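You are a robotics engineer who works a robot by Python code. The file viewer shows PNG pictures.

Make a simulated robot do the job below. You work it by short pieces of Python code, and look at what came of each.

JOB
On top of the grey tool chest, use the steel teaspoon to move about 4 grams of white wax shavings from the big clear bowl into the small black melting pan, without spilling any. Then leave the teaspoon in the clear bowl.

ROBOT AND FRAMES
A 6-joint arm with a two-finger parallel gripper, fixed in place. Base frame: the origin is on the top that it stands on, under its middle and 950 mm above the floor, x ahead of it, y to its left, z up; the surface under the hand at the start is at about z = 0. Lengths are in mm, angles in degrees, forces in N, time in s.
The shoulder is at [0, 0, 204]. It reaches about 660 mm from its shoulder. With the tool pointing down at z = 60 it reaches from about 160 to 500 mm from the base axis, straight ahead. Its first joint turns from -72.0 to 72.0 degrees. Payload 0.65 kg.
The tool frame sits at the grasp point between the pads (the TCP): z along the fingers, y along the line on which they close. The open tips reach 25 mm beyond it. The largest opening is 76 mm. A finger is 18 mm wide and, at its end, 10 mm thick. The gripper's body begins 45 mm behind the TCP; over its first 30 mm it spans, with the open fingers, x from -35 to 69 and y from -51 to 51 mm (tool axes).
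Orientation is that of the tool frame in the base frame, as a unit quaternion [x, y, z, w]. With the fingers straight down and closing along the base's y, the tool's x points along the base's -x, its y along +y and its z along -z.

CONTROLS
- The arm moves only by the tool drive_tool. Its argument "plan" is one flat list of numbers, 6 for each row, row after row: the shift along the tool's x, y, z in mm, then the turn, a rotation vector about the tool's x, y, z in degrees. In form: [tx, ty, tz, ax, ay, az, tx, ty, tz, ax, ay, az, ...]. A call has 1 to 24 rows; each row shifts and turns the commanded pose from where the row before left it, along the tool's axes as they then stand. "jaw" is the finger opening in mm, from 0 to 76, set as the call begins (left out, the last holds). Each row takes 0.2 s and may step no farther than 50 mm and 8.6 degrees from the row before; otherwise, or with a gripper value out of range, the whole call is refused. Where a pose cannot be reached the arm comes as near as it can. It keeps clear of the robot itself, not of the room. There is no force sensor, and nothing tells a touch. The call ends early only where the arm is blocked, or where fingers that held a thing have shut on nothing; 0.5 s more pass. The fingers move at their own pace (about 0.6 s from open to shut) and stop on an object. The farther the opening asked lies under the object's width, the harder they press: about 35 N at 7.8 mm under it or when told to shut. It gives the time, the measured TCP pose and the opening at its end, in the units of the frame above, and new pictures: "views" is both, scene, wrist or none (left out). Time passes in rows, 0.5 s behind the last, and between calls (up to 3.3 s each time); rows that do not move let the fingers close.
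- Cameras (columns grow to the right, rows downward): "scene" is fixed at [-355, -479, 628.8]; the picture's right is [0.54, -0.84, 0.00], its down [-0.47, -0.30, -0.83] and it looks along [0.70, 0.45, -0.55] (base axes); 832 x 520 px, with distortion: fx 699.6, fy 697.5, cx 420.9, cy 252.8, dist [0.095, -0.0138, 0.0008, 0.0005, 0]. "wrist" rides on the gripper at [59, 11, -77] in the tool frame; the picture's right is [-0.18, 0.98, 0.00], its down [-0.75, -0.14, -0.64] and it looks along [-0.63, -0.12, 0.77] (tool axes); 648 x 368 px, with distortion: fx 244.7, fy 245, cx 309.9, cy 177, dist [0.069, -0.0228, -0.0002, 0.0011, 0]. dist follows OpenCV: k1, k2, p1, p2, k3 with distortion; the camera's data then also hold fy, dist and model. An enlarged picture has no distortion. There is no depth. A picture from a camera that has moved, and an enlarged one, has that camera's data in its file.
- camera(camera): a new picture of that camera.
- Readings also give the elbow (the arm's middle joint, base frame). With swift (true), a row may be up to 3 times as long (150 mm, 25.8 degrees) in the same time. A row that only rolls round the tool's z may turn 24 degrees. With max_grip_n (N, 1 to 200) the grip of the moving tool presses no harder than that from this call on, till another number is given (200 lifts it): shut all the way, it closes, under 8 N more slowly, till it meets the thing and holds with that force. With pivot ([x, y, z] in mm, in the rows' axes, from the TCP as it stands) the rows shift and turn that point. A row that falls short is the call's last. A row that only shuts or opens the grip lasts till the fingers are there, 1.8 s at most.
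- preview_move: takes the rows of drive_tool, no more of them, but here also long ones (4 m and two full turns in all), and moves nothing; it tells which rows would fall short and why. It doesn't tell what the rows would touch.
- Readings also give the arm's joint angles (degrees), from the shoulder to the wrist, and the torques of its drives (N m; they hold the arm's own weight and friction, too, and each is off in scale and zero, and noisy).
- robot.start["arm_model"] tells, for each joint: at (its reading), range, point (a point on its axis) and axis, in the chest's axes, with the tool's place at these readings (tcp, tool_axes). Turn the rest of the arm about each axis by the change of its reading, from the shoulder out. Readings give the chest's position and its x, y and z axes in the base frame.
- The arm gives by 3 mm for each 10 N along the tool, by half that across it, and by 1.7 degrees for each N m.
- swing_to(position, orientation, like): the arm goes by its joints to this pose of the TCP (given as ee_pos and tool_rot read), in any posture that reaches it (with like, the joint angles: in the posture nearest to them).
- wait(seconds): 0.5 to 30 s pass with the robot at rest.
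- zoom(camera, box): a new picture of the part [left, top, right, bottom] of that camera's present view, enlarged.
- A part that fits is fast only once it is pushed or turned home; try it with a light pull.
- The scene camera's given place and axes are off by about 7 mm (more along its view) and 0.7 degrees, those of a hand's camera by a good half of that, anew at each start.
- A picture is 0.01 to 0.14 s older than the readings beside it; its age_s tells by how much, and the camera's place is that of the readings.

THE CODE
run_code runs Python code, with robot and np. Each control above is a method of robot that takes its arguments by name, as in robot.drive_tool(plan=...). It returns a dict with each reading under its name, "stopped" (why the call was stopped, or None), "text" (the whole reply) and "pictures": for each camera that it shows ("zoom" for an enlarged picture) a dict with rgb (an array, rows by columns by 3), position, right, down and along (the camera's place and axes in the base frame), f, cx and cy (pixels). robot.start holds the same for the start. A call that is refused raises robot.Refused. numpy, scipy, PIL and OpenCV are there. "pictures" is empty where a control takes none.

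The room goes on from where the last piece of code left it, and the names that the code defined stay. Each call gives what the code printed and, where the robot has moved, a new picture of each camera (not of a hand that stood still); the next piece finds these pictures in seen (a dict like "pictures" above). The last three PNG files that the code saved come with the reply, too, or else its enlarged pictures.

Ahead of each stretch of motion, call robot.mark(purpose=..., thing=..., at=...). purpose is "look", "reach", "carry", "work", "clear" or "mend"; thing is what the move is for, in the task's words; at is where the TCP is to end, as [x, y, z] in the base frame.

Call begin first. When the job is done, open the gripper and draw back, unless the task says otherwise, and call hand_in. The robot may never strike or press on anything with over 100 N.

Request:
begin()

```text
The code runs in /workdir/runs/start0.
clock: 0.0
ee_pos: [225.3, 7.8, 310.2]
tool_rot: [0.0, 1.0, -0.001, -0.001]
opening: 75.9
joint angles: [-2.2, -16.5, 0.0, 66.1, -0.1, 90.0, 2.2]
joint torques: [0.11, -2.3, -0.16, -3.61, 0.0, -0.01, 0.02]
elbow: [-56.4, -1.8, 392.6]
chest position: [-0.6, 0.2, 202.7]
chest axes: [[1.0, -0.0002, 0.0], [0.0002, 1.0, 0.0], [0.0, 0.0, 1.0]]
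at 0 s; pictures: scene, wrist
```

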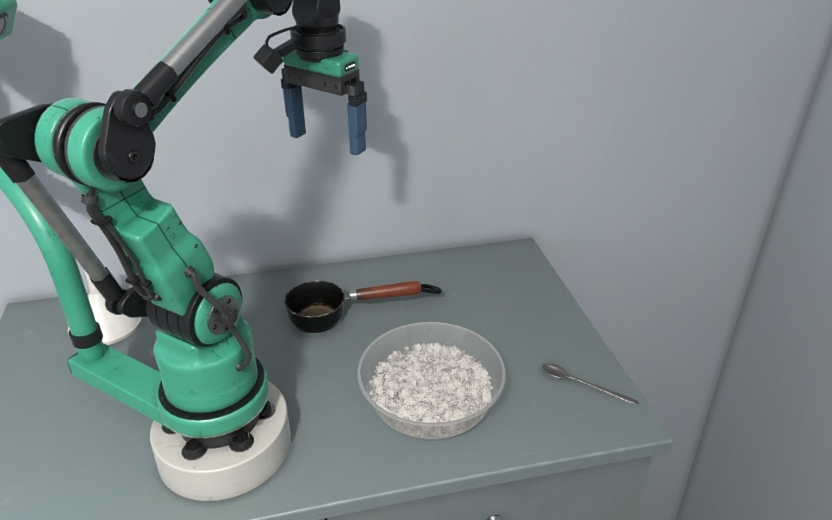

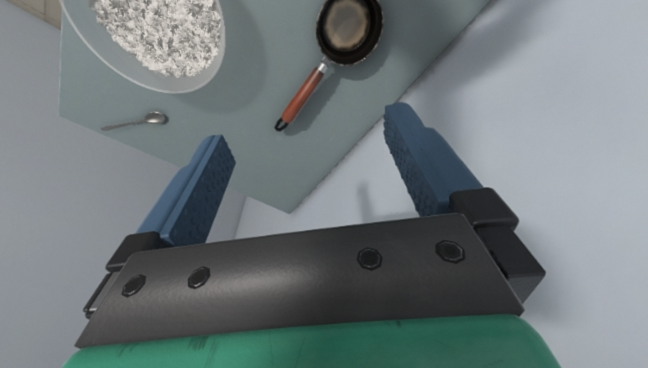

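```python
import json
print({k:(v if k not in ('pictures',) else None) for k,v in robot.start.items()})
for c,p in robot.start['pictures'].items():
    print(c,{k:v for k,v in p.items() if k!='rgb'})
z1=robot.zoom(camera='scene',box=[525,340,655,420])
z2=robot.zoom(camera='scene',box=[340,305,525,450])
z3=robot.zoom(camera='scene',box=[275,255,455,350])
for z in (z1,z2,z3):
    p=z['pictures']['zoom'];print({k:v for k,v in p.items() if k!='rgb'},p['rgb'].shape)
```

```text
{'stopped': None, 'text': 'clock: 0.0\nee_pos: [225.3, 7.8, 310.2]\ntool_rot: [0.0, 1.0, -0.001, -0.001]\nopening: 75.9\njoint angles: [-2.2, -16.5, 0.0, 66.1, -0.1, 90.0, 2.2]\njoint torques: [0.11, -2.3, -0.16, -3.61, 0.0, -0.01, 0.02]\nelbow: [-56.4, -1.8, 392.6]\nchest position: [-0.6, 0.2, 202.7]\nchest axes: [[1.0, -0.0002, 0.0], [0.0002, 1.0, 0.0], [0.0, 0.0, 1.0]]', 'clock': 0.0, 'ee_pos': [225.3, 7.8, 310.2], 'tool_rot': [0.0, 1.0, -0.001, -0.001], 'opening': 75.9, 'joint angles': [-2.2, -16.5, 0.0, 66.1, -0.1, 90.0, 2.2], 'joint torques': [0.11, -2.3, -0.16, -3.61, 0.0, -0.01, 0.02], 'elbow': [-56.4, -1.8, 392.6], 'chest position': [-0.6, 0.2, 202.7], 'chest axes': [[1.0, -0.0002, 0.0], [0.0002, 1.0, 0.0], [0.0, 0.0, 1.0]], 'pictures': None, 'arm_model': {'at': [-2.16, -16.54, 0.0, 66.06, -0.07, 89.96, 2.19], 'range': [[-69.0, 69.0], [-52.0, 84.0], [0.0, 0.0], [28.0, 167.0], [-164.0, 164.0], [-115.0, 115.0], [-172.0, 172.0]], 'point': [[0.0, 0.0, -104.0], [0.0, 0.0, 0.0], [-17.1, -0.6, 57.5], [-56.9, -2.1, 191.7], [125.8, 4.8, 272.9], [225.7, 8.5, 272.9], [225.7, 8.5, 213.9]], 'axis': [[0.0, 0.0, -1.0], [0.0, 0.0, 0.0], [0.0, 0.0, 0.0], [0.0, 0.0, 0.0], [0.9993, 0.0378, 0.0], [-0.0378, 0.9993, -0.0012], [0.0008, -0.0012, -1.0]], 'slides': [False, False, False, False, False, False, False], 'tcp':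 [225.8, 8.3, 106.9], 'tool_axes': [[-1.0, 0.0005, -0.0008], [0.0005, 1.0, -0.0012], [0.0008, -0.0012, -1.0]]}}
scene {'position': array([-355. , -479. ,  628.8]), 'right': array([ 0.5364, -0.844 ,  0.    ]), 'down': array([-0.4672, -0.2969, -0.8328]), 'along': array([ 0.7029,  0.4467, -0.5535]), 'f': 699.6, 'cx': 420.9, 'cy': 252.8, 'fy': 697.5, 'dist': array([ 0.095 , -0.0138,  0.0008,  0.0005,  0.    ]), 'model': 'radial', 'age_s': 0.065}
wrist {'position': array([164.9,  20.7, 387.4]), 'right': array([1.853e-01, 9.827e-01, 1.000e-04]), 'down': array([ 0.7507, -0.1416,  0.6453]), 'along': array([ 0.6341, -0.1195, -0.764 ]), 'f': 244.7, 'cx': 309.9, 'cy': 177.0, 'fy': 245.0, 'dist': array([ 0.069 , -0.0228, -0.0002,  0.0011,  0.    ]), 'model': 'radial', 'age_s': 0.033}
{'position': array([-355. , -479. ,  628.8]), 'right': array([ 0.5364, -0.844 ,  0.    ]), 'down': array([-0.4672, -0.2969, -0.8328]), 'along': array([ 0.7029,  0.4467, -0.5535]), 'f': 4532.4, 'cx': -667.5, 'cy': -559.3, 'age_s': 0.065} (518, 832, 3)
{'position': array([-355. , -479. ,  628.8]), 'right': array([ 0.5364, -0.844 ,  0.    ]), 'down': array([-0.4672, -0.2969, -0.8328]), 'along': array([ 0.7029,  0.4467, -0.5535]), 'f': 2519.7, 'cx': 374.4, 'cy': -188.2, 'age_s': 0.065} (518, 832, 3)
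{'position': array([-355. , -479. ,  628.8]), 'right': array([ 0.5364, -0.844 ,  0.    ]), 'down': array([-0.4672, -0.2969, -0.8328]), 'along': array([ 0.7029,  0.4467, -0.5535]), 'f': 3244.4, 'cx': 673.8, 'cy': 28.5, 'age_s': 0.065} (518, 832, 3)
at 0 s; pictures: 002_zoom.png, 003_zoom.png, 004_zoom.png
```

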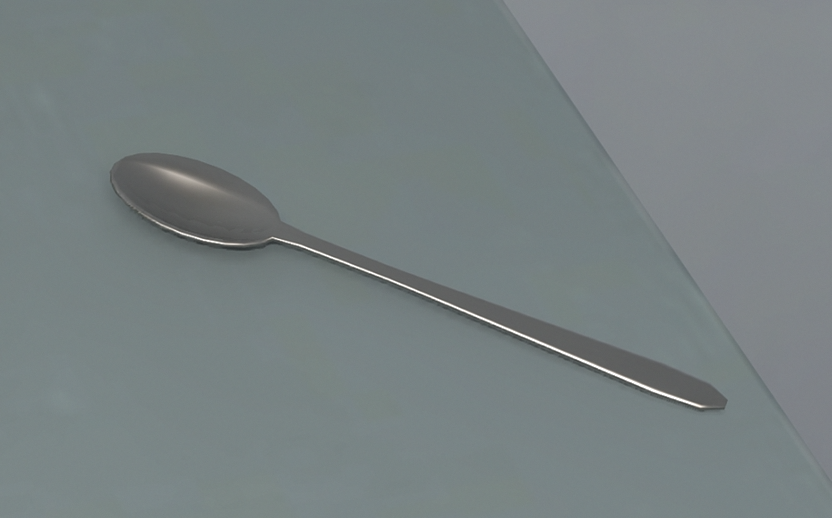

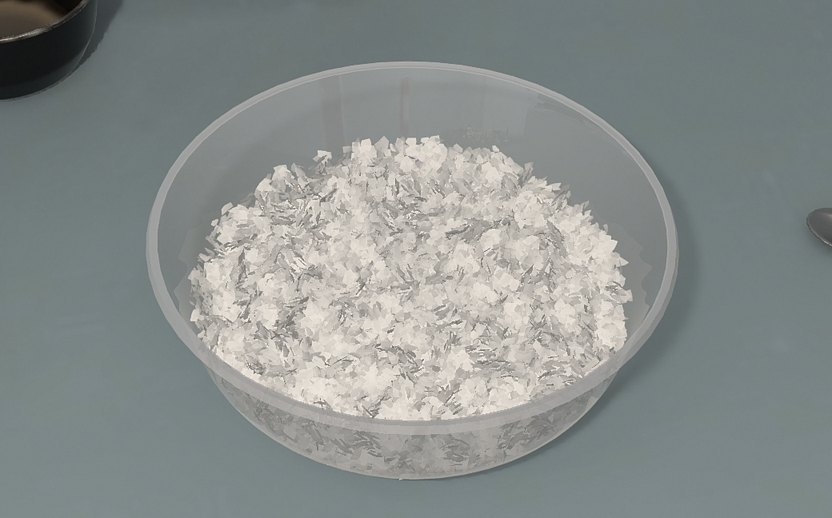

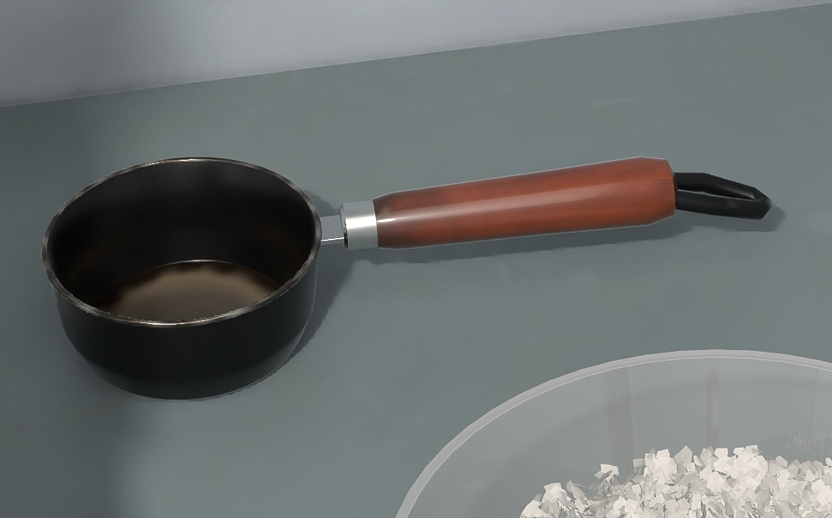

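```python
w1=robot.zoom(camera='wrist',box=[85,90,185,150])
w2=robot.zoom(camera='wrist',box=[50,0,250,120])
w3=robot.zoom(camera='wrist',box=[250,0,420,140])
for z in (w1,w2,w3):
    p=z['pictures']['zoom'];print({k:v for k,v in p.items() if k!='rgb'},p['rgb'].shape)
```

```text
{'position': array([164.9,  20.7, 387.4]), 'right': array([1.853e-01, 9.827e-01, 1.000e-04]), 'down': array([ 0.7507, -0.1416,  0.6453]), 'along': array([ 0.6341, -0.1195, -0.764 ]), 'f': 1541.6, 'cx': 1392.2, 'cy': 535.6, 'age_s': 0.033} (372, 648, 3)
{'position': array([164.9,  20.7, 387.4]), 'right': array([1.853e-01, 9.827e-01, 1.000e-04]), 'down': array([ 0.7507, -0.1416,  0.6453]), 'along': array([ 0.6341, -0.1195, -0.764 ]), 'f': 777.2, 'cx': 811.5, 'cy': 544.7, 'age_s': 0.033} (372, 648, 3)
{'position': array([164.9,  20.7, 387.4]), 'right': array([1.853e-01, 9.827e-01, 1.000e-04]), 'down': array([ 0.7507, -0.1416,  0.6453]), 'along': array([ 0.6341, -0.1195, -0.764 ]), 'f': 673.3, 'cx': 256.9, 'cy': 472.3, 'age_s': 0.033} (372, 648, 3)
at 0 s; pictures: 005_zoom.png, 006_zoom.png, 007_zoom.png
```

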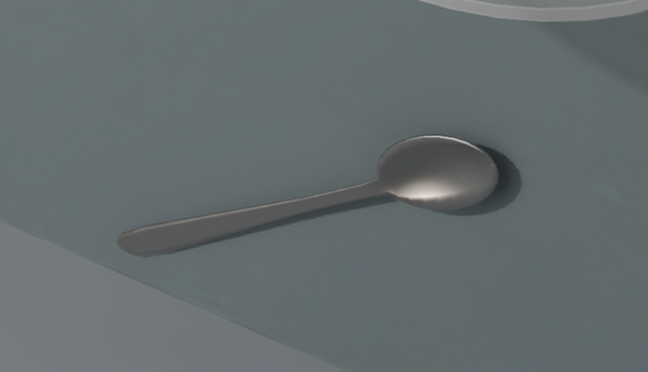

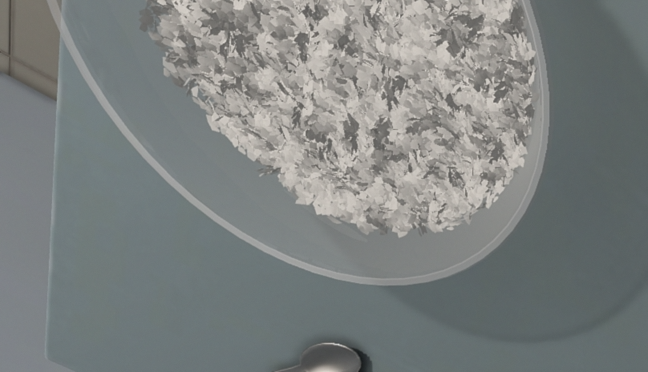

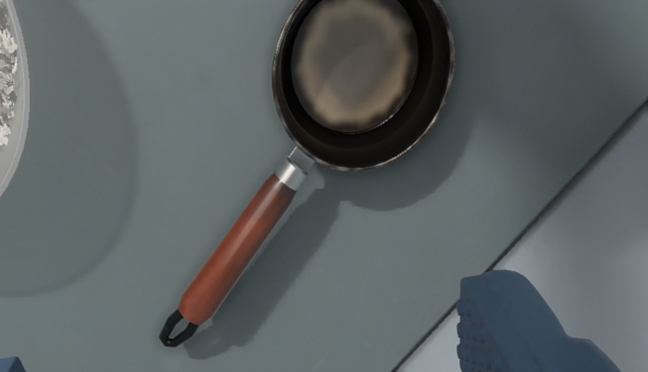

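```python
import cv2
from scipy.spatial.transform import Rotation as R
from scipy.optimize import least_squares
from PIL import Image
np.set_printoptions(precision=1,suppress=True,linewidth=160)
def P(z): return z['pictures']['zoom']
def ray(p,u,v):
    if 'dist' in p:
        K=np.array([[p['f'],0,p['cx']],[0,p['fy'],p['cy']],[0,0,1]])
        x,y=cv2.undistortPoints(np.array([[[u,v]]],float),K,np.array(p['dist'])).ravel()
    else:
        x=(u-p['cx'])/p['f'];y=(v-p['cy'])/p.get('fy',p['f'])
    d=np.array(p['right'])*x+np.array(p['down'])*y+np.array(p['along'])
    return np.array(p['position'],float),d/np.linalg.norm(d)
def onz(p,u,v,z=0):
    o,d=ray(p,u,v);return o+d*(z-o[2])/d[2]
def proj(p,X):
    X=np.atleast_2d(X)-np.array(p['position'])
    c=np.stack([X@np.array(p['right']),X@np.array(p['down']),X@np.array(p['along'])],1)
    K=np.array([[p['f'],0,p['cx']],[0,p.get('fy',p['f']),p['cy']],[0,0,1]])
    return cv2.projectPoints(c,np.zeros(3),np.zeros(3),K,np.array(p.get('dist',np.zeros(5)),float))[0].reshape(-1,2)
def tri(*obs):
    A=np.zeros((3,3));b=np.zeros(3);rs=[]
    for p,u,v in obs:
        o,d=ray(p,u,v);M=np.eye(3)-np.outer(d,d);A+=M;b+=M@o;rs.append((o,M))
    X=np.linalg.solve(A,b)
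    return X,[round(float(np.linalg.norm(M@(X-o))),1) for o,M in rs]
S1,S2,S3,W1,W2,W3=map(P,(z1,z2,z3,w1,w2,w3))
print('handle end',tri((S1,726,404),(W1,118,241)),onz(S1,726,404,2),onz(W1,118,241,2))
print('neck',tri((S1,277,231),(W1,383,186)),onz(S1,277,231,8),onz(W1,383,186,8))
print('tip',tri((S1,112,168),(W1,497,168)),onz(S1,112,168,8),onz(W1,497,168,8))
print('pan loop',tri((S3,770,205),(W3,166,343)))
print('pan ferrule',tri((S3,360,222),(W3,292,176)))
s0=robot.start['pictures']['scene'];w0=robot.start['pictures']['wrist']
print('corner',tri((s0,533,238),(w0,290,212)),tri((s0,672,440),(w0,60,115)))
def circfit(obs,x0):
    def f(x):
        r=[]
        for p,u,v in obs:
            X=onz(p,u,v,x[2]);r.append(np.hypot(X[0]-x[0],X[1]-x[1])-x[3])
        return r
    s=least_squares(f,x0);return s.x,np.array(s.fun)
bowl=[(S2,147,250),(S2,400,62),(S2,679,255),(S2,410,432),(S2,250,100),(S2,590,110),(S2,200,355),(S2,610,370),(W2,549,110),(W2,390,286),(W2,200,210),(W2,510,235),(W2,100,100)]
print(circfit(bowl,[250,-100,70,90]))
pan=[(S3,42,250),(S3,200,157),(S3,322,228),(S3,165,328),(S3,90,187),(S3,280,297),(W3,272,70),(W3,455,50),(W3,355,171),(W3,420,135)]
print(circfit(pan,[250,100,40,40]))
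```

```text
handle end (array([ 310.4, -372.7,   -0.8]), [2.3, 2.3]) [ 304.4 -372.5    2. ] [ 311.5 -372.2    2. ]
neck (array([ 305.8, -283.9,    3.7]), [3.7, 3.7]) [ 296.5 -284.4    8. ] [ 307.7 -283.8    8. ]
tip (array([ 305.6, -249.3,    4.3]), [4.7, 4.7]) [ 295.7 -249.6    8. ] [ 308.5 -250.6    8. ]
pan loop (array([351.9, -69.2,  22.8]), [4.0, 4.0])
pan ferrule (array([266. ,  22.5,  33.3]), [5.9, 5.9])
corner (array([ 582.9, -105.6,   -0. ]), [0.5, 0.5]) (array([ 277.9, -421.6,   -3.9]), [2.6, 2.6])
(array([ 169.1, -163.5,   58.7,   87.8]), array([ 1.3, -2.1, -3.3,  0.3, -0.8, -3.5,  1.2, -2.6, -2.4,  5.2,  3.8,  2.6,  0.3]))
(array([224.9,  60.3,  36.1,  42.8]), array([ 2.7, -1.9, -4.7,  1.1,  0.5, -1.8,  0.8, -4.4,  6.9,  0.8]))
at 0 s; pictures: none, as the robot has not moved
```

```python
z4=robot.zoom(camera='scene',box=[390,335,490,400])
z5=robot.zoom(camera='scene',box=[250,60,400,165])
z6=robot.zoom(camera='scene',box=[130,370,310,510])
```

```text
at 0 s; pictures: 008_zoom.png, 009_zoom.png, 010_zoom.png
```

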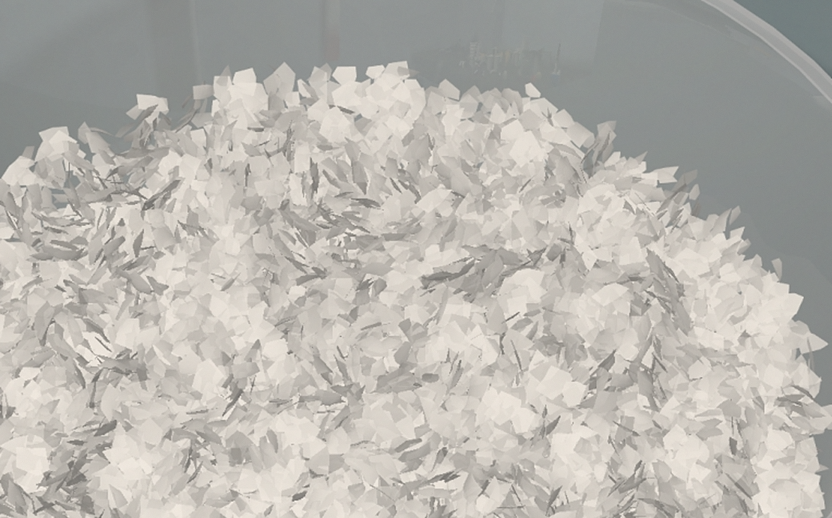

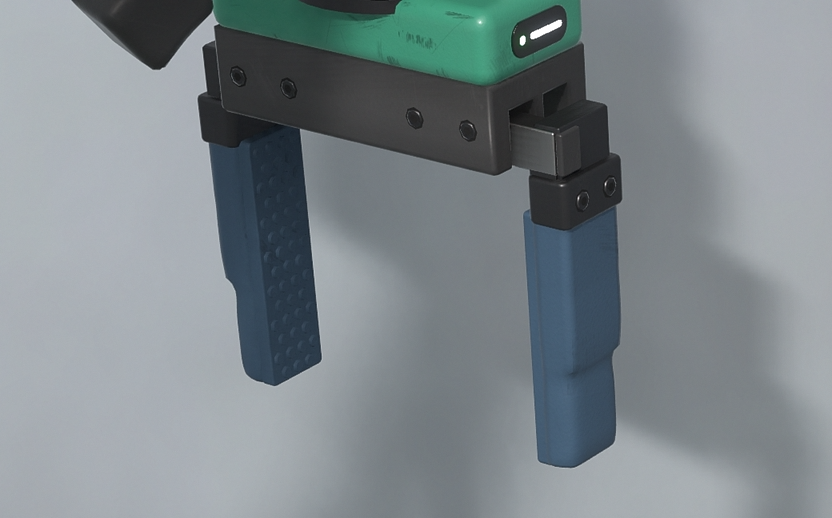

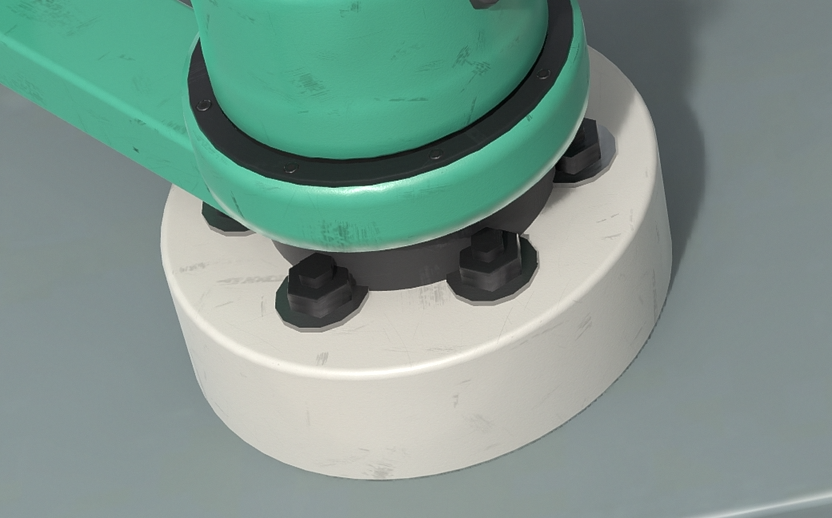

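```python
S4,S5,S6=map(P,(z4,z5,z6))
def pose(r):
    return np.array(r['ee_pos'],float),R.from_quat(r['tool_rot'])
p0,R0=pose(robot.start)
for t in ([9,38,25],[-9,38,25],[9,-38,25],[9,-48,25],[-9,-48,25],[9,48,25]):
    X=p0+R0.apply(t);print(t,proj(S5,X),proj(w0,X))
basepts=[(S6,215,412),(S6,280,460),(S6,380,480),(S6,500,455),(S6,600,397),(S6,655,325)]
print([onz(*b) for b in basepts],[np.linalg.norm(onz(*b)) for b in basepts])
w4=robot.zoom(camera='wrist',box=[150,120,280,200])
w5=robot.zoom(camera='wrist',box=[350,85,480,165])
w6=robot.zoom(camera='wrist',box=[70,170,560,360])
W4,W5,W6=map(P,(w4,w5,w6))
for t in ([9,38,25],[-9,38,25],[9,-38,25],[-9,-38,25],[9,-48,25],[9,48,25]):
    X=p0+R0.apply(t);print(t,proj(W4,X),proj(W5,X))
```

```text
[9, 38, 25] [[315.3 379.4]] [[388.5 105.6]]
[-9, 38, 25] [[363.8 353.4]] [[387.5 140.7]]
[9, -38, 25] [[571.4 453. ]] [[224.1 134.3]]
[9, -48, 25] [[606.7 463.1]] [[204.  137.6]]
[-9, -48, 25] [[653.  434.6]] [[220.2 167. ]]
[9, 48, 25] [[283.1 370.2]] [[412.7 101.1]]
[array([-80.1,  21.3,   0. ]), array([-81.5,  -7.7,   0. ]), array([-71., -37.,   0.]), array([-46.4, -59.8,   0. ]), array([-15.6, -70.1,   0. ]), array([ 13.3, -65.8,   0. ])] [np.float64(82.86068023225572), np.float64(81.88267211334106), np.float64(80.02032760381137), np.float64(75.65545999580488), np.float64(71.79081792907256), np.float64(67.16370097737703)]
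[9, 38, 25] [[1120.7  -64. ]] [[207.  96.]]
[-9, 38, 25] [[1117.9   97. ]] [[204.2 257.8]]
[9, -38, 25] [[361.2  67.6]] [[-556.4  228.3]]
[-9, -38, 25] [[426.5 205.6]] [[-490.8  367. ]]
[9, -48, 25] [[269.9  83.5]] [[-648.2  244.2]]
[9, 48, 25] [[1230.1  -83. ]] [[317.   76.9]]
at 0 s; pictures: 011_zoom.png, 012_zoom.png, 013_zoom.png
```

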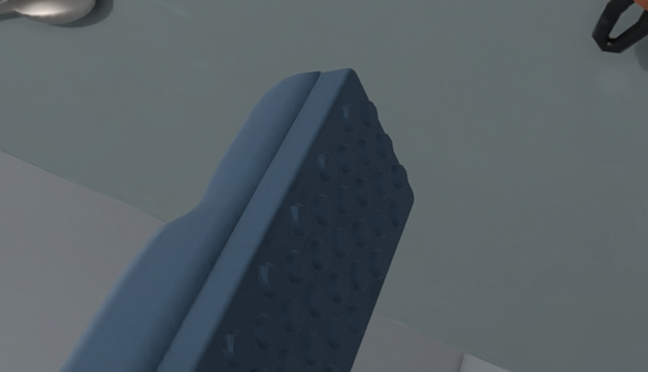

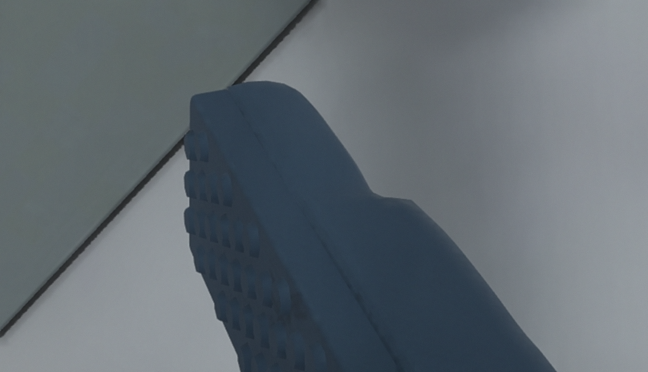

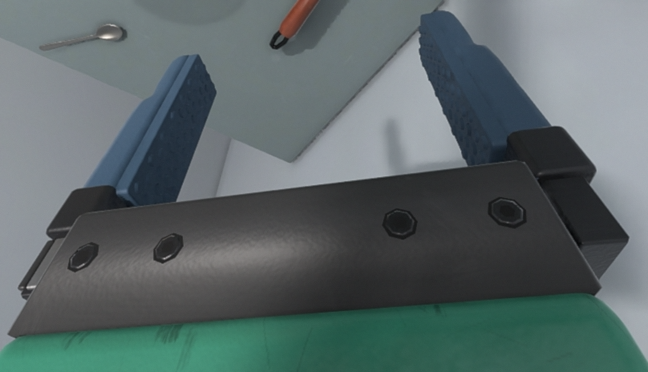

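```python
# camera corrections: scene (dp, drot in base), wrist (dp, drot in camera axes)
cal=np.zeros(12)
def isscene(p): return np.linalg.norm(np.array(p['position'])-[-355,-479,628.8])<1
def C(p,c=None):
    c=cal if c is None else c
    k=c[:6] if isscene(p) else c[6:12]
    A=np.stack([p['right'],p['down'],p['along']],1).astype(float)
    q=dict(p);q['position']=np.array(p['position'])+A@k[:3]
    A2=A@R.from_rotvec(np.radians(k[3:])).as_matrix()
    q['right'],q['down'],q['along']=A2.T
    return q
def angres(p,u,v,X,sig):
    # residual in mm at X / sig
    o,d=ray(p,u,v);e=(X-o)-d*((X-o)@d)
    return [e@p['right']/sig,e@p['down']/sig]
T0=lambda t:p0+R0.apply(t)
known=[(S5,274,386,T0([9,38,25]),1),(S5,322,360,T0([-9,38,25]),1),(S5,537,462,T0([9,-38,25]),1),
 (W4,353,68,T0([9,-38,25]),.7),(W4,415,199,T0([-9,-38,25]),.7),(W5,191,96,T0([9,38,25]),.7)]
zc1=robot.zoom(camera='scene',box=[490,215,580,275]);zc2=robot.zoom(camera='scene',box=[620,410,710,470])
Sc1,Sc2=P(zc1),P(zc2)
wc=robot.zoom(camera='wrist',box=[240,175,340,235]);Wc=P(wc)
```

```text
at 0 s; pictures: 014_zoom.png, 015_zoom.png, 016_zoom.png
```

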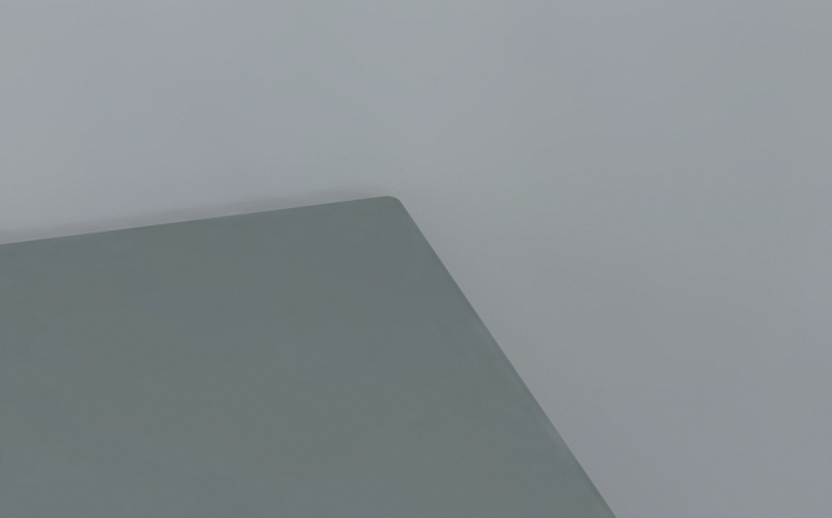

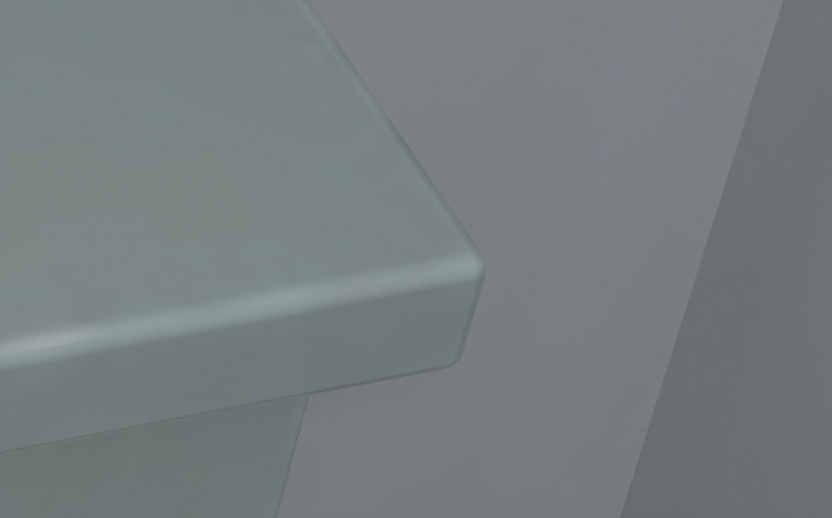

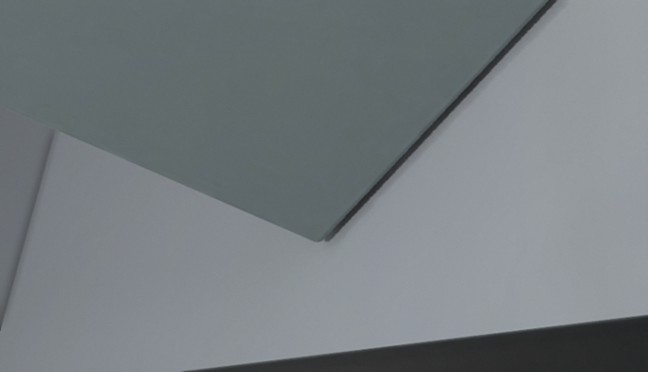

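```python
marks={ # name: (obs, z prior, sig)
'hend':([(S1,726,404),(W1,118,241)],(2,2)),
'neck':([(S1,277,231),(W1,383,186)],None),
'tip':([(S1,113,166),(W1,497,170)],None),
'loop':([(S3,770,205),(W3,166,343)],None),
'ferr':([(S3,360,224),(W3,292,176)],None),
'c1':([(Sc1,396,196),(Wc,319,241)],(-1,1)),
'c2':([(Sc2,482,266),(W2,48,357)],(-1.5,1)),
}
scr=[((S5,238,76),(W6,507,212)),((S5,289,88),(W6,400,223)),((S5,414,118),(W6,168,247)),((S5,467,131),(W6,82,257))]
def ba(marks,known,circles,verbose=True):
    names=list(marks)
    x0=np.r_[cal,np.concatenate([tri(*[(C(p),u,v) for p,u,v in marks[n][0]])[0] for n in names]),[17,37,20,-58],[75],np.concatenate([c[1] for c in circles])]
    def f(x,show=False):
        c=x[:12];r=list(c/np.array([4,4,7,.5,.5,.5,2.5,2.5,3.5,.3,.3,.3]));i=12
        cache={}
        def CC(p):
            if id(p) not in cache: cache[id(p)]=C(p,c)
            return cache[id(p)]
        for n in names:
            X=x[i:i+3];i+=3;rr=[]
            for p,u,v in marks[n][0]: rr+=angres(CC(p),u,v,X,1)
            if marks[n][1]: rr.append((X[2]-marks[n][1][0])/marks[n][1][1])
            if show: print(n,X,np.array(rr))
            r+=rr
        sx,sa,sb,sz=x[i:i+4];i+=4;rr=[]
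        for ob,y in zip(scr,(sa,sb,-sb,-sa)):
            for p,u,v in ob: rr+=angres(CC(p),u,v,T0([sx,y,sz]),.7 if isscene(p) else .3)
        if show: print('screws',x[i-4:i],np.array(rr))
        r+=rr;rr=[]
        for p,u,v,X,s in known: rr+=angres(CC(p),u,v,X,s)
        if show: print('known',np.array(rr))
        r+=rr
        rb=x[i];i+=1
        rr=[np.linalg.norm(onz(CC(p),u,v))-rb for p,u,v in basepts]
        if show: print('base',rb,np.array(rr))
        r+=rr
        for ob,_ in circles:
            k=x[i:i+4];i+=4
            rr=[np.linalg.norm(onz(CC(p),u,v,k[2])[:2]-k[:2])-k[3] for p,u,v in ob]
            if show: print('circle',k,np.array(rr))
            r+=rr
        return np.array(r)
    s=least_squares(f,x0)
    if verbose: f(s.x,True);print(np.round(s.x[:12],2).tolist())
    return s.x[:12]
circles=[(bowl,[170,-160,60,88]),(pan,[225,60,40,43])]
cal=ba(marks,known,circles)
```

```text
hend [ 311.3 -374.6    1.2] [-0.6  0.4 -0.4  0.8 -0.4]
neck [ 307.8 -286.3    4.6] [ 0.2 -0.2  0.1 -0.3]
tip [ 308.3 -251.9    5.3] [ 0.8 -0.7  0.3 -1.1]
loop [357.  -71.6  20.9] [-0.3  0.2 -0.1  0.3]
ferr [270.1  20.6  32.7] [ 0.6 -0.2  0.3 -0.6]
c1 [ 591.4 -109.3   -1.1] [-0.3  0.1 -0.2  0.3 -0.1]
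c2 [ 278.  -424.1   -1.5] [-0. -0. -0. -0. -0.]
screws [ 17.2  31.9  17.5 -53.2] [ 0.   0.3  0.1  0.  -0.2  0.2 -0.2  0.2  0.   0.1 -0.2  0.3  0.1 -0.   0.1 -0.2]
known [ 0.3 -0.1  0.7 -0.2 -0.6 -0.5  0.5 -0.4  0.9  0.3 -0.6 -0.3]
base 71.71160861457324 [ 0.  -0.3  0.  -0.4  0.5  0.1]
circle [ 174.7 -165.3   59.5   86. ] [ 0.2  0.2  0.2  0.5 -0.2  0.3  0.1 -0.5 -0.6  0.1  0.2  0.1 -0.5]
circle [231.5  58.2  36.   41.7] [-0.   0.7 -0.1  0.2 -0.2  0.4 -0.7  0.5  0.7 -1.4]
[2.52, -2.16, 8.79, 0.02, 0.34, 0.18, 1.37, 0.86, -2.09, 0.07, -0.06, 0.11]
at 0 s; pictures: none, as the robot has not moved
```

```python
def ortho(p,xr,yr,zf,s=6):
    xs=np.arange(xr[0],xr[1],1/s);ys=np.arange(yr[0],yr[1],1/s)
    Y,X=np.meshgrid(ys,xs)  # columns: y, rows: x
    Z=zf(X,Y)+0*X
    uv=proj(C(p),np.stack([X,Y,Z],-1).reshape(-1,3)).reshape(X.shape+(2,)).astype(np.float32)
    return cv2.remap(p['rgb'],uv[...,0],uv[...,1],cv2.INTER_CUBIC)
def grid(im,xr,yr,s,step=10):
    im=im.copy()
    for y in range(int(np.ceil(yr[0]/step)*step),int(yr[1]),step):
        u=int((y-yr[0])*s);cv2.line(im,(u,0),(u,8),(255,255,0),1);cv2.putText(im,str(y),(u-15,20),0,.35,(255,255,0))
        for x in range(int(np.ceil(xr[0]/step)*step),int(xr[1]),step):
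            cv2.circle(im,(u,int((x-xr[0])*s)),1,(255,255,0),-1)
    for x in range(int(np.ceil(xr[0]/step)*step),int(xr[1]),step):
        v=int((x-xr[0])*s);cv2.putText(im,str(x),(0,v+4),0,.35,(255,255,0))
    return im
zf=lambda X,Y:np.interp(Y,[-375,-286,-252],[1.8,5,6])
xr,yr=(288,330),(-385,-240)
ims=[grid(ortho(p,xr,yr,zf,7),xr,yr,7) for p in (S1,W1)]
Image.fromarray(np.vstack(ims)).save('o.png')
wax=[(S2,192,290),(S2,222,215),(S2,280,172),(S2,400,143),(S2,490,155),(S2,570,205),(S2,625,280),(W2,145,20),(W2,210,125),(W2,300,200),(W2,400,232),(W2,490,200),(W2,530,120)]
print(circfit([(C(p),u,v) for p,u,v in wax],[175,-165,30,70]))
for u,v in [(400,479),(300,452),(520,455)]:
    X=onz(C(S2),u,v,0);print(X,np.linalg.norm(X[:2]-[174.7,-165.3]))
print(circfit([(C(p),u,v) for p,u,v in [(W3,292,65),(W3,350,133),(W3,418,50),(W3,400,105),(W3,310,112),(S3,200,261),(S3,150,269),(S3,250,269)]],[231,58,3,30]))
```

```text
(array([ 173.6, -164.3,   34. ,   72. ]), array([-0.8,  0.3,  0.1,  0.4,  0.4, -2.8,  0.2,  0.7,  0.1,  0.1,  0.9,  0.4,  0. ]))
[ 128.7 -189.2    0. ] 51.8010531623966
[ 121.1 -155.7    0. ] 54.41864949017446
[ 158.  -216.9    0. ] 54.220174171977405
(array([232.6,  59. ,   3.1,  31.1]), array([ 0.3,  0.7, -0.3, -0.1, -0.5, -0.1,  0.4, -0.4]))
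at 0 s; pictures: o.png
```

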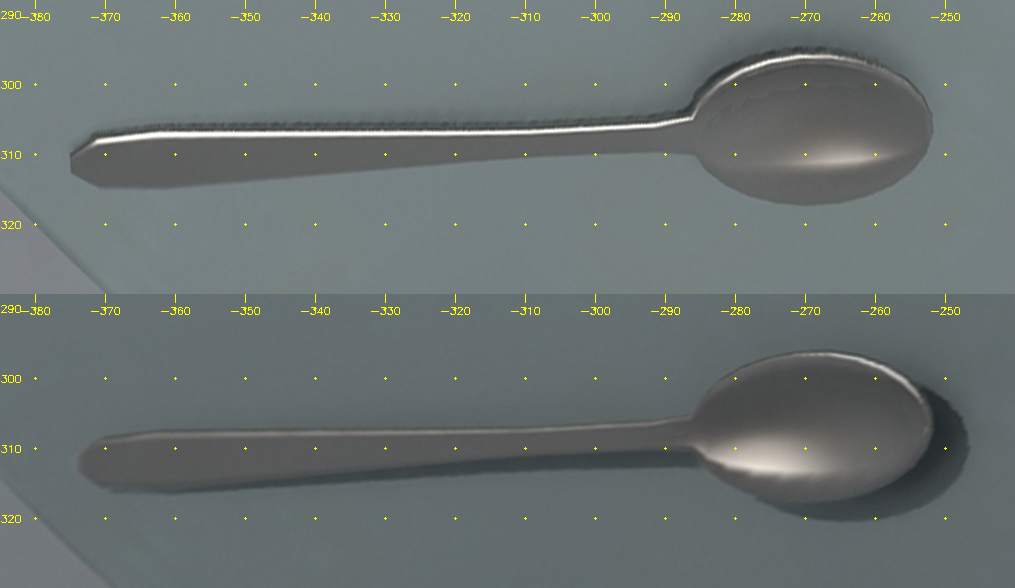

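```python
RD=R.from_quat([0,1,0,0])
def ori(h,pitch=0,roll=0): return R.from_euler('ZYX',[h,pitch,roll],degrees=True)*RD
cmd=[p0.copy(),R0]
def rows(poses,start=None):
    p,r=start or cmd;out=[]
    for q,s in poses:
        out.append(np.r_[r.inv().apply(np.array(q)-p),np.degrees((r.inv()*s).as_rotvec())]);p,r=np.array(q,float),s
    return np.array(out)
def show(r):
    p,q=pose(r);print('t',r['clock'],'pos',p,'hpr',(q*RD.inv()).as_euler('ZYX',degrees=True),'open',r['opening'],'stopped',r['stopped'],'\n  J',r['joint angles'],'T',r['joint torques'],'err',p-cmd[0])
def go(poses,**k):
    global last
    a=rows(poses)
    last=robot.drive_tool(plan=[float(x) for x in a.ravel()],**k)
    cmd[0],cmd[1]=np.array(poses[-1][0],float),poses[-1][1]
    show(last);return last
def prev(poses):
    a=rows(poses);print('max step',np.linalg.norm(a[:,:3],axis=1).max(),np.linalg.norm(a[:,3:],axis=1).max())
    print(robot.preview_move(plan=[float(x) for x in a.ravel()])['text'])
ss=lambda t:t*t*(3-2*t)
def bez(pts,t):
    pts=np.array(pts,float)
    while len(pts)>1: pts=pts[:-1]*(1-t)+pts[1:]*t
    return pts[0]
G=np.array([310.9,-358,25.]);H0=92.5
pre=G+[0,0,35]
path=[(bez([p0,[290,-150,290],[311,-350,190],pre],ss(t)),ori(H0*ss(min(1,t*1.05)))) for t in np.arange(1,19)/18]
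prev(path)
TIP=np.array([-106,0,18.5])
def tp(tip,h,pitch,roll=0,pt=None):
    r=ori(h,pitch,roll);return (np.array(tip,float)-r.apply(TIP if pt is None else pt),r)
prev([path[8],path[-1],(G,ori(H0)),(G+[0,0,80],ori(H0)),tp([170,-185,60],80,45),tp([170,-185,15],80,45),tp([180,-135,25],80,10),tp([180,-135,75],80,0),tp([234,72,50],80,0),tp([232,62,25],80,45),tp([232,62,20],80,75)])
```

```text
max step 42.7475875870545 8.084007523148168
every row is in reach
max step 262.1119441193019 49.71610671582998
would fall short: row 11 (row 11: joint 5 at its end (1 is at the shoulder); short by 53.0 mm and 28.0 degrees; no clear posture reaches the last pose from here; it does with the tool turned by [20.0, -9.0, 21.0] degrees about the base axes)
at 0 s; pictures: scene, wrist
```

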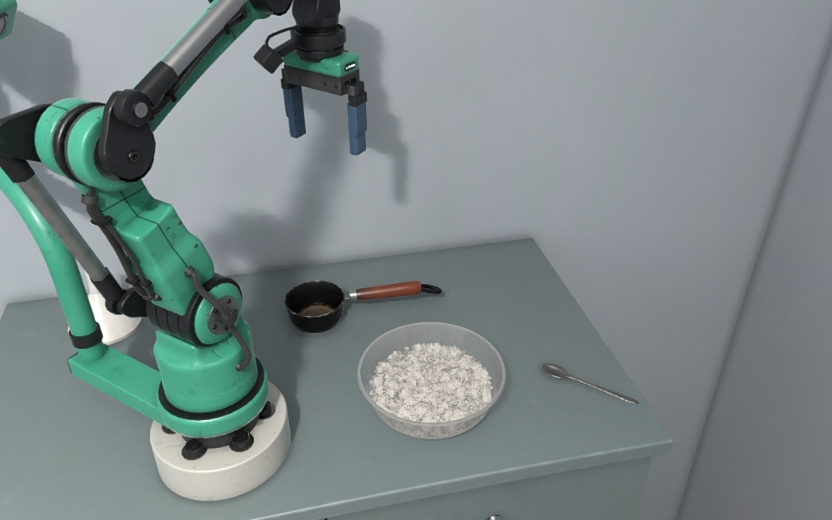

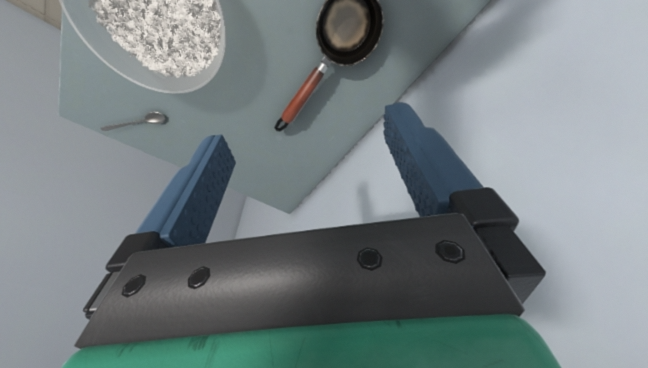

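```python
def ik(p,r):
    z=r.apply([0,0,1]);w=np.array(p)-166*z-[-.5,0,203.2]
    az=np.arctan2(w[1],w[0]);rr=np.hypot(w[0],w[1]);d=np.hypot(rr,w[2]);L2=np.hypot(282.8,81.2)
    a=np.arctan2(rr,w[2])-np.arccos(np.clip((200**2+d*d-L2*L2)/(400*d),-1,1))
    e=200*np.array([np.sin(a),np.cos(a)]);fa=np.arctan2(w[2]-e[1],rr-e[0])-np.arctan2(81.2,282.8)
    F=R.from_euler('ZY',[az,-fa])
    Rz0=R.from_euler('Y',-90,degrees=True)*RD
    q=(F.inv()*r*Rz0.inv()).as_euler('XYX',degrees=True)
    return np.r_[-np.degrees(az),np.degrees(a),66.06-np.degrees(fa),q]
print(ik(p0,R0));print(ik(G,ori(H0)))
for h in (80,95,110,125,140):
    print('h',h)
    for pit,ro in((0,0),(45,0),(60,0),(75,0),(60,-20)):
        print('  ',pit,ro,ik(*tp([232,60,25 if pit else 50],h,pit,ro)))
for h in (45,60,80,100,120,140):
    s=np.array([np.cos(np.radians(h)),np.sin(np.radians(h)),0]);B=np.array([174.7,-165.3,0])
    print('h',h,ik(*tp(B-10*s+[0,0,15],h,45)),ik(*tp(B+40*s+[0,0,30],h,5)),ik(*tp(B+40*s+[0,0,75],h,0)))
```

```text
[ -2.1 -16.4  66.1  -0.1  90.1   2.1]
[  49.    71.7   96.8    0.    59.2 -141.5]
h 80
   0 0 [ 11.7  -6.7 116.7   0.   39.3 -91.7]
   45 0 [-25.3   8.1 117.6 -37.2  72.6 -32.1]
   60 0 [-33.3  20.2 120.2 -39.1  86.7 -25.2]
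   75 0 [-38.9  33.8 123.4 -40.2 100.1 -21.1]
   60 -20 [-41.7   9.3 124.1 -51.7  80.  -16.9]
h 95
   0 0 [  10.7    1.4  117.1    0.    39.  -105.7]
   45 0 [-26.9   4.7 117.9 -45.5  66.9 -38.6]
   60 0 [-36.7  14.9 121.6 -48.2  81.1 -29.1]
   75 0 [-43.8  27.7 126.3 -49.   94.3 -22.8]
   60 -20 [-43.2   1.4 124.8 -62.4  73.7 -20.2]
h 110
   0 0 [   8.4    8.4  116.6    0.    39.5 -118.4]
   45 0 [-27.7   0.9 118.  -53.9  60.1 -44.8]
   60 0 [-39.3   8.7 122.8 -57.9  74.9 -32.4]
   75 0 [-48.1  20.6 129.1 -58.5  88.6 -23.6]
   60 -20 [-42.8  -7.7 124.3 -74.4  66.5 -23.8]
h 125
   0 0 [   5.2   14.3  115.6    0.    40.4 -130.2]
   45 0 [-27.7  -3.4 118.  -62.5  52.3 -50.7]
   60 0 [-40.7   1.4 123.4 -68.3  68.  -35.4]
   75 0 [-51.5  12.4 131.5 -68.9  83.  -23.7]
   60 -20 [-39.6 -18.3 122.2 -87.8  57.  -27.9]
h 140
   0 0 [   1.5   19.1  114.5    0.    41.6 -141.5]
   45 0 [-26.7  -7.7 117.6 -71.2  43.3 -56.4]
   60 0 [-40.5  -7.  123.  -79.9  60.2 -38.3]
   75 0 [-53.3   2.7 132.8 -81.   77.5 -23.8]
   60 -20 [ -32.2  -29.5  118.3 -103.9   43.7  -31.2]
h 45 [ 32.7   4.4 120.3 -52.2  60.9 -40.7] [ 55.    3.3 119.8  -8.5  35.7 -93.2] [  58.8   -2.6  111.3    0.    44.8 -103.8]
h 60 [ 32.5   1.1 120.5 -61.3  53.7 -46.2] [  54.1    6.7  119.5   -8.    34.8 -107.6] [  57.4    2.1  111.3    0.    44.8 -117.4]
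h 80 [ 33.3  -3.3 120.4 -74.1  42.4 -52.5] [  52.1   10.4  119.    -6.7   33.8 -126.7] [  54.6    7.2  111.     0.    45.1 -134.6]
h 100 [ 35.8  -7.4 120.1 -89.4  29.6 -56.2] [  49.4   13.2  118.6   -4.6   33.3 -145.6] [  51.    10.9  110.5    0.    45.5 -151. ]
h 120 [  39.5  -10.2  119.7 -114.9   15.8  -49.5] [  46.2   14.8  118.2   -2.2   33.  -164.4] [  46.9   13.   110.2    0.    45.9 -166.9]
h 140 [ 44.1 -10.9 119.6 161.    8.9  15.9] [ 42.8  15.2 118.1   0.4  32.9 176.9] [ 42.6  13.6 110.1   0.   46.  177.4]
at 0 s; pictures: none, as the robot has not moved
```

```python
def pv(poses):
    a=rows(poses);return robot.preview_move(plan=[float(x) for x in a.ravel()])['text']
for h in (65,80,95,110,125):
    ps=[tp([232,60,120],h,0),tp([232,60,50],h,0)]+[tp([232,60,25],h,p) for p in range(30,91,5)]
    print(h,pv(ps))
```

```text
65 would fall short: row 5, 6, 7, 8, 9, 10, 11, 12, 13, 14, 15 (row 5: joint 5 at its end (1 is at the shoulder); short by 4.0 mm and 2.0 degrees; no clear posture reaches the last pose from here)
80 would fall short: row 7, 8, 9, 10, 11, 12, 13, 14, 15 (row 7: joint 5 at its end (1 is at the shoulder); short by 7.0 mm and 3.0 degrees; no clear posture reaches the last pose from here)
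95 would fall short: row 9, 10, 11, 12, 13, 14, 15 (row 9: joint 5 at its end (1 is at the shoulder); short by 5.0 mm and 2.0 degrees; no clear posture reaches the last pose from here; it does with the tool turned by [21.0, 2.0, 21.0] degrees about the base axes)
110 would fall short: row 12, 13, 14, 15 (row 12: joint 5 at its end (1 is at the shoulder); short by 6.0 mm and 3.0 degrees; no clear posture reaches the last pose from here; it does with the tool turned by [20.0, 7.0, 21.0] degrees about the base axes)
125 would fall short: row 12, 13, 14, 15 (row 12: joint 3 at its end (1 is at the shoulder); short by 8.0 mm and 5.0 degrees; no clear posture reaches the last pose from here; it does with the tool turned by [25.0, 17.0, 0.0] degrees about the base axes)
at 0 s; pictures: scene, wrist
```

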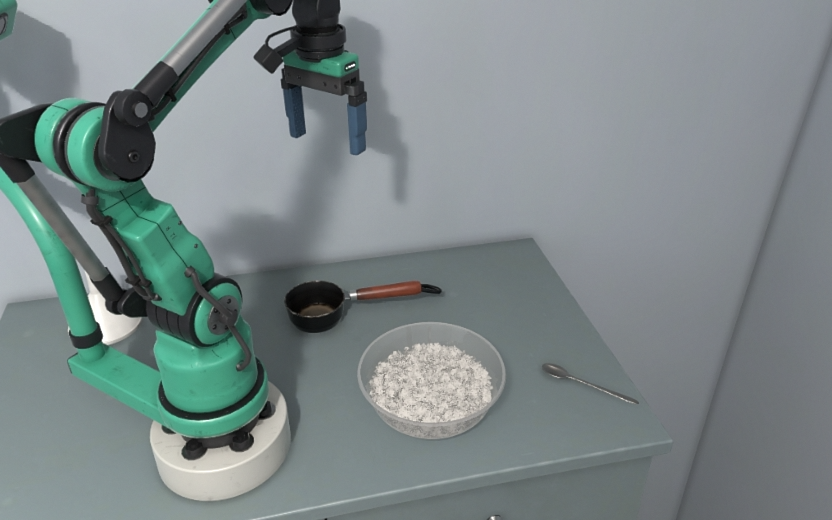

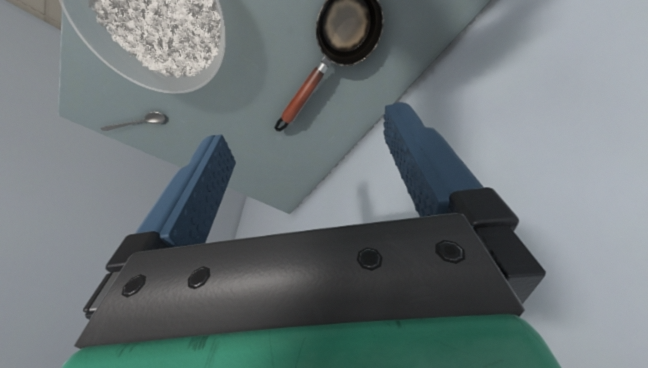

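```python
def ik(p,r):
    z=r.apply([0,0,1]);w=np.array(p)-166*z-[-.5,0,203.2]
    az=np.arctan2(w[1],w[0]);rr=np.hypot(w[0],w[1])-100;d=np.hypot(rr,w[2])
    m=np.arctan2(rr,w[2]);b=np.arccos(np.clip(d/400,-1,1))
    F=R.from_euler('Z',az);Rz0=R.from_euler('Y',-90,degrees=True)*RD
    q=(F.inv()*r*Rz0.inv()).as_euler('XYX',degrees=True)
    return np.r_[-np.degrees(az),np.degrees(m-b),np.degrees(m+b),q]
print(ik(p0,R0));print(ik(G,ori(H0)))
for h in (110,115,120,125,130):
    print('h',h,ik(*tp([232,65,50],h,0)))
    for pit,ro in((60,0),(70,0),(75,0),(80,0),(85,0)):
        print('  ',pit,ro,ik(*tp([236,62,28],h,pit,ro)))
print(ik(*tp([232,60,25],125,75)),ik(*tp([232,60,25],125,70)))
for h in (45,60,70,80,90,100,115):
    s=np.array([np.cos(np.radians(h)),np.sin(np.radians(h)),0]);B=np.array([174.7,-165.3,0])
    print('h',h,ik(*tp(B-10*s+[0,0,15],h,40)),ik(*tp(B+40*s+[0,0,30],h,5)),ik(*tp(B+40*s+[0,0,75],h,0)))
```

```text
[ -2.1 -16.4  66.1  -0.1  90.1   2.1]
[  49.    71.4  112.4    0.    90.  -141.5]
h 110 [   7.3   15.4  143.9    0.    90.  -117.3]
   60 0 [-39.1  20.  153.5 -58.6 106.4 -80.2]
   70 0 [-45.2  29.3 159.2 -68.1 113.6 -80.9]
   75 0 [-47.8  34.4 161.9 -73.2 116.7 -82.2]
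   80 0 [-50.   39.7 164.5 -78.5 119.5 -84.3]
   85 0 [-52.   45.1 166.9 -84.1 121.8 -86.9]
h 115 [   6.4   17.1  143.1    0.    90.  -121.4]
   60 0 [-39.7  18.5 154.7 -59.2 102.7 -82.5]
   70 0 [-46.2  27.9 161.2 -68.7 109.9 -82.4]
   75 0 [-49.   33.1 164.3 -73.7 113.1 -83.4]
   80 0 [-51.4  38.6 167.3 -78.9 116.  -85.1]
   85 0 [-53.5  44.2 170.1 -84.3 118.4 -87.3]
h 120 [   5.4   18.7  142.2    0.    90.  -125.4]
   60 0 [-40.2  16.8 155.9 -59.6  98.8 -84.9]
   70 0 [-47.1  26.5 163.3 -69.2 106.  -84. ]
   75 0 [-50.1  31.9 166.9 -74.1 109.4 -84.6]
   80 0 [-52.7  37.6 170.3 -79.2 112.4 -85.8]
   85 0 [-55.   43.5 173.5 -84.5 114.9 -87.7]
h 125 [   4.3   20.3  141.4    0.    90.  -129.3]
   60 0 [-40.5  15.2 157.1 -59.9  94.7 -87.3]
   70 0 [-47.8  25.1 165.4 -69.5 102.1 -85.5]
   75 0 [-51.   30.9 169.6 -74.4 105.5 -85.7]
   80 0 [-53.9  36.9 173.6 -79.4 108.6 -86.6]
   85 0 [-56.4  43.  177.2 -84.6 111.3 -88. ]
h 130 [   3.1   21.7  140.6    0.    90.  -133.1]
   60 0 [-40.6  13.5 158.2 -60.   90.5 -89.7]
   70 0 [-48.4  23.8 167.7 -69.8  97.9 -87.1]
   75 0 [-51.8  30.  172.6 -74.7 101.4 -86.9]
   80 0 [-54.9  36.4 177.1 -79.7 104.7 -87.4]
   85 0 [-57.6  42.9 181.3 -84.8 107.5 -88.4]
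[-51.5  31.9 171.7 -74.4 105.9 -85.6] [-48.2  26.  167.5 -69.5 102.4 -85.4]
h 45 [ 36.9  12.8 150.3 -39.7  95.2 -83.8] [  55.    13.6  150.8   -4.9   89.1 -100. ] [  58.8    2.5  135.9    0.    90.  -103.8]
h 60 [ 36.9  11.3 151.  -39.8  85.6 -95.3] [  54.1   16.1  149.5   -4.6   88.  -114.1] [  57.4    6.7  135.4    0.    90.  -117.4]
h 70 [  37.1   10.2  151.4  -38.7   79.1 -103.3] [  53.2   17.6  148.7   -4.2   87.3 -123.1] [  56.1    9.2  134.9    0.    90.  -126.1]
h 80 [  37.5    9.3  151.7  -36.6   72.7 -111.8] [  52.1   18.9  147.9   -3.7   86.6 -132. ] [  54.6   11.4  134.3    0.    90.  -134.6]
h 90 [  38.2    8.4  152.   -33.4   66.6 -121.1] [  50.8   20.1  147.1   -3.2   86.1 -140.7] [  52.9   13.2  133.8    0.    90.  -142.9]
h 100 [  39.1    7.6  152.2  -28.8   61.  -131.4] [  49.4   21.   146.5   -2.6   85.7 -149.3] [  51.    14.7  133.3    0.    90.  -151. ]
h 115 [  40.6    6.7  152.5  -19.1   54.2 -149.4] [  47.    22.1  145.8   -1.6   85.2 -161.9] [  47.9   16.3  132.7    0.    90.  -162.9]
at 0 s; pictures: none, as the robot has not moved
```

```python
z7=robot.zoom(camera='scene',box=[0,220,260,420]);S7=P(z7)
for uv in [(115,343),(135,328),(260,272),(400,254),(10,305),(73,362)]: print(uv,onz(C(s0),*uv))
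print(onz(C(W3),645,103),onz(C(W3),395,370))
z8=robot.zoom(camera='scene',box=[0,0,420,260])
```

```text
(115, 343) [ 51.2 253.1   0. ]
(135, 328) [ 85.5 256.5   0. ]
(260, 272) [274.8 205.4   0. ]
(400, 254) [431.6  49.9   0. ]
(10, 305) [ 30.1 445.2   0. ]
(73, 362) [ -0.1 267.    0. ]
[279.1 204.9   0. ] [416.1  68.6   0. ]
at 0 s; pictures: 026_zoom.png, 027_zoom.png
```

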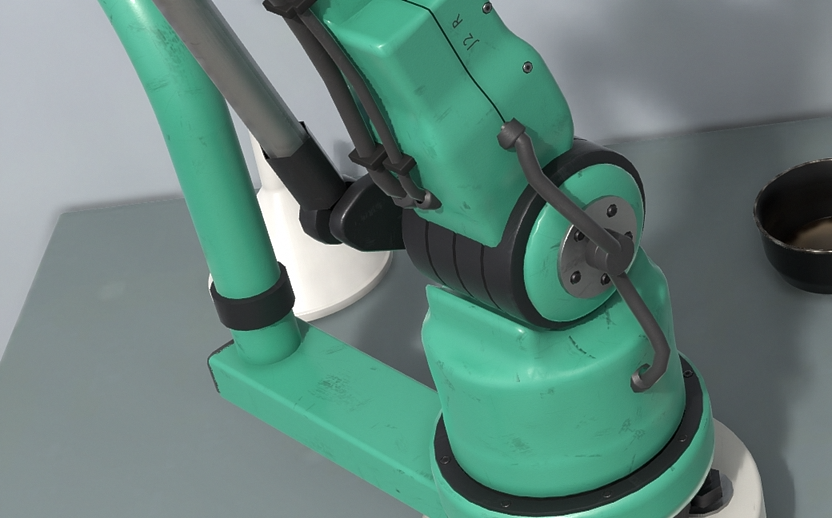

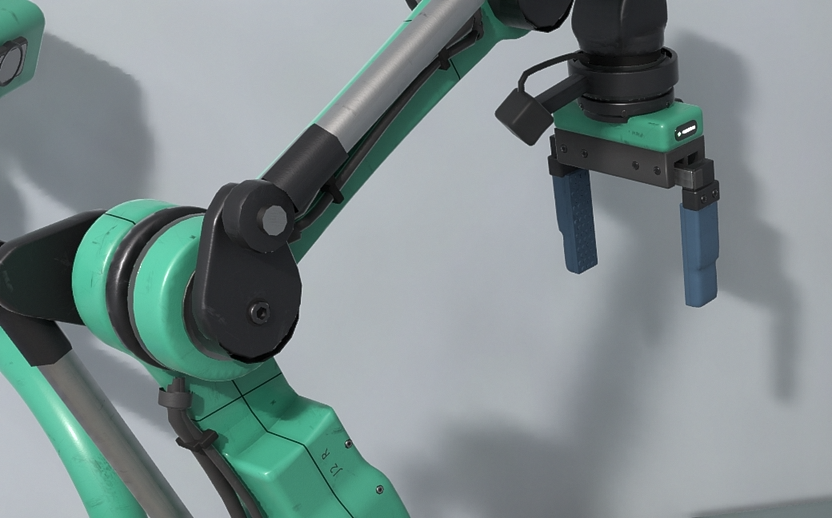

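```python
X,e=tri((C(s0),745,305),(C(Wc),30,220));print(X,e)
o,d=ray(C(s0),745,305);Xw=o+d*(490-o[0]-o[1])/(d[0]+d[1]);print(Xw,Xw[0]-Xw[1])
if Xw[0]-Xw[1]>820:
    robot.mark(purpose='reach',thing='steel teaspoon',at=G.tolist())
    go(path,jaw=28)
    wa=robot.zoom(camera='wrist',box=[220,40,420,240]);Wa=P(wa)
    sa=robot.zoom(camera='scene',box=[530,320,690,420]);Sa=P(sa)
```

```text
[ 880.  -408.8 -254.9] [50.2, 50.2]
[ 917.5 -427.5 -224.1] 1344.9498174624655
t 4.1 pos [ 312.6 -355.2   62.9] hpr [92.2 -0.2 -0. ] open 27.8 stopped None 
  J [48.8, 66.2, 0.0, 106.7, 0.2, 90.1, -141.0] T [-0.11, -8.77, -0.19, -3.72, -0.01, -0.04, 0.06] err [1.7 2.8 2.9]
at 4 s; pictures: scene, wrist, 029_zoom.png, 030_zoom.png
```

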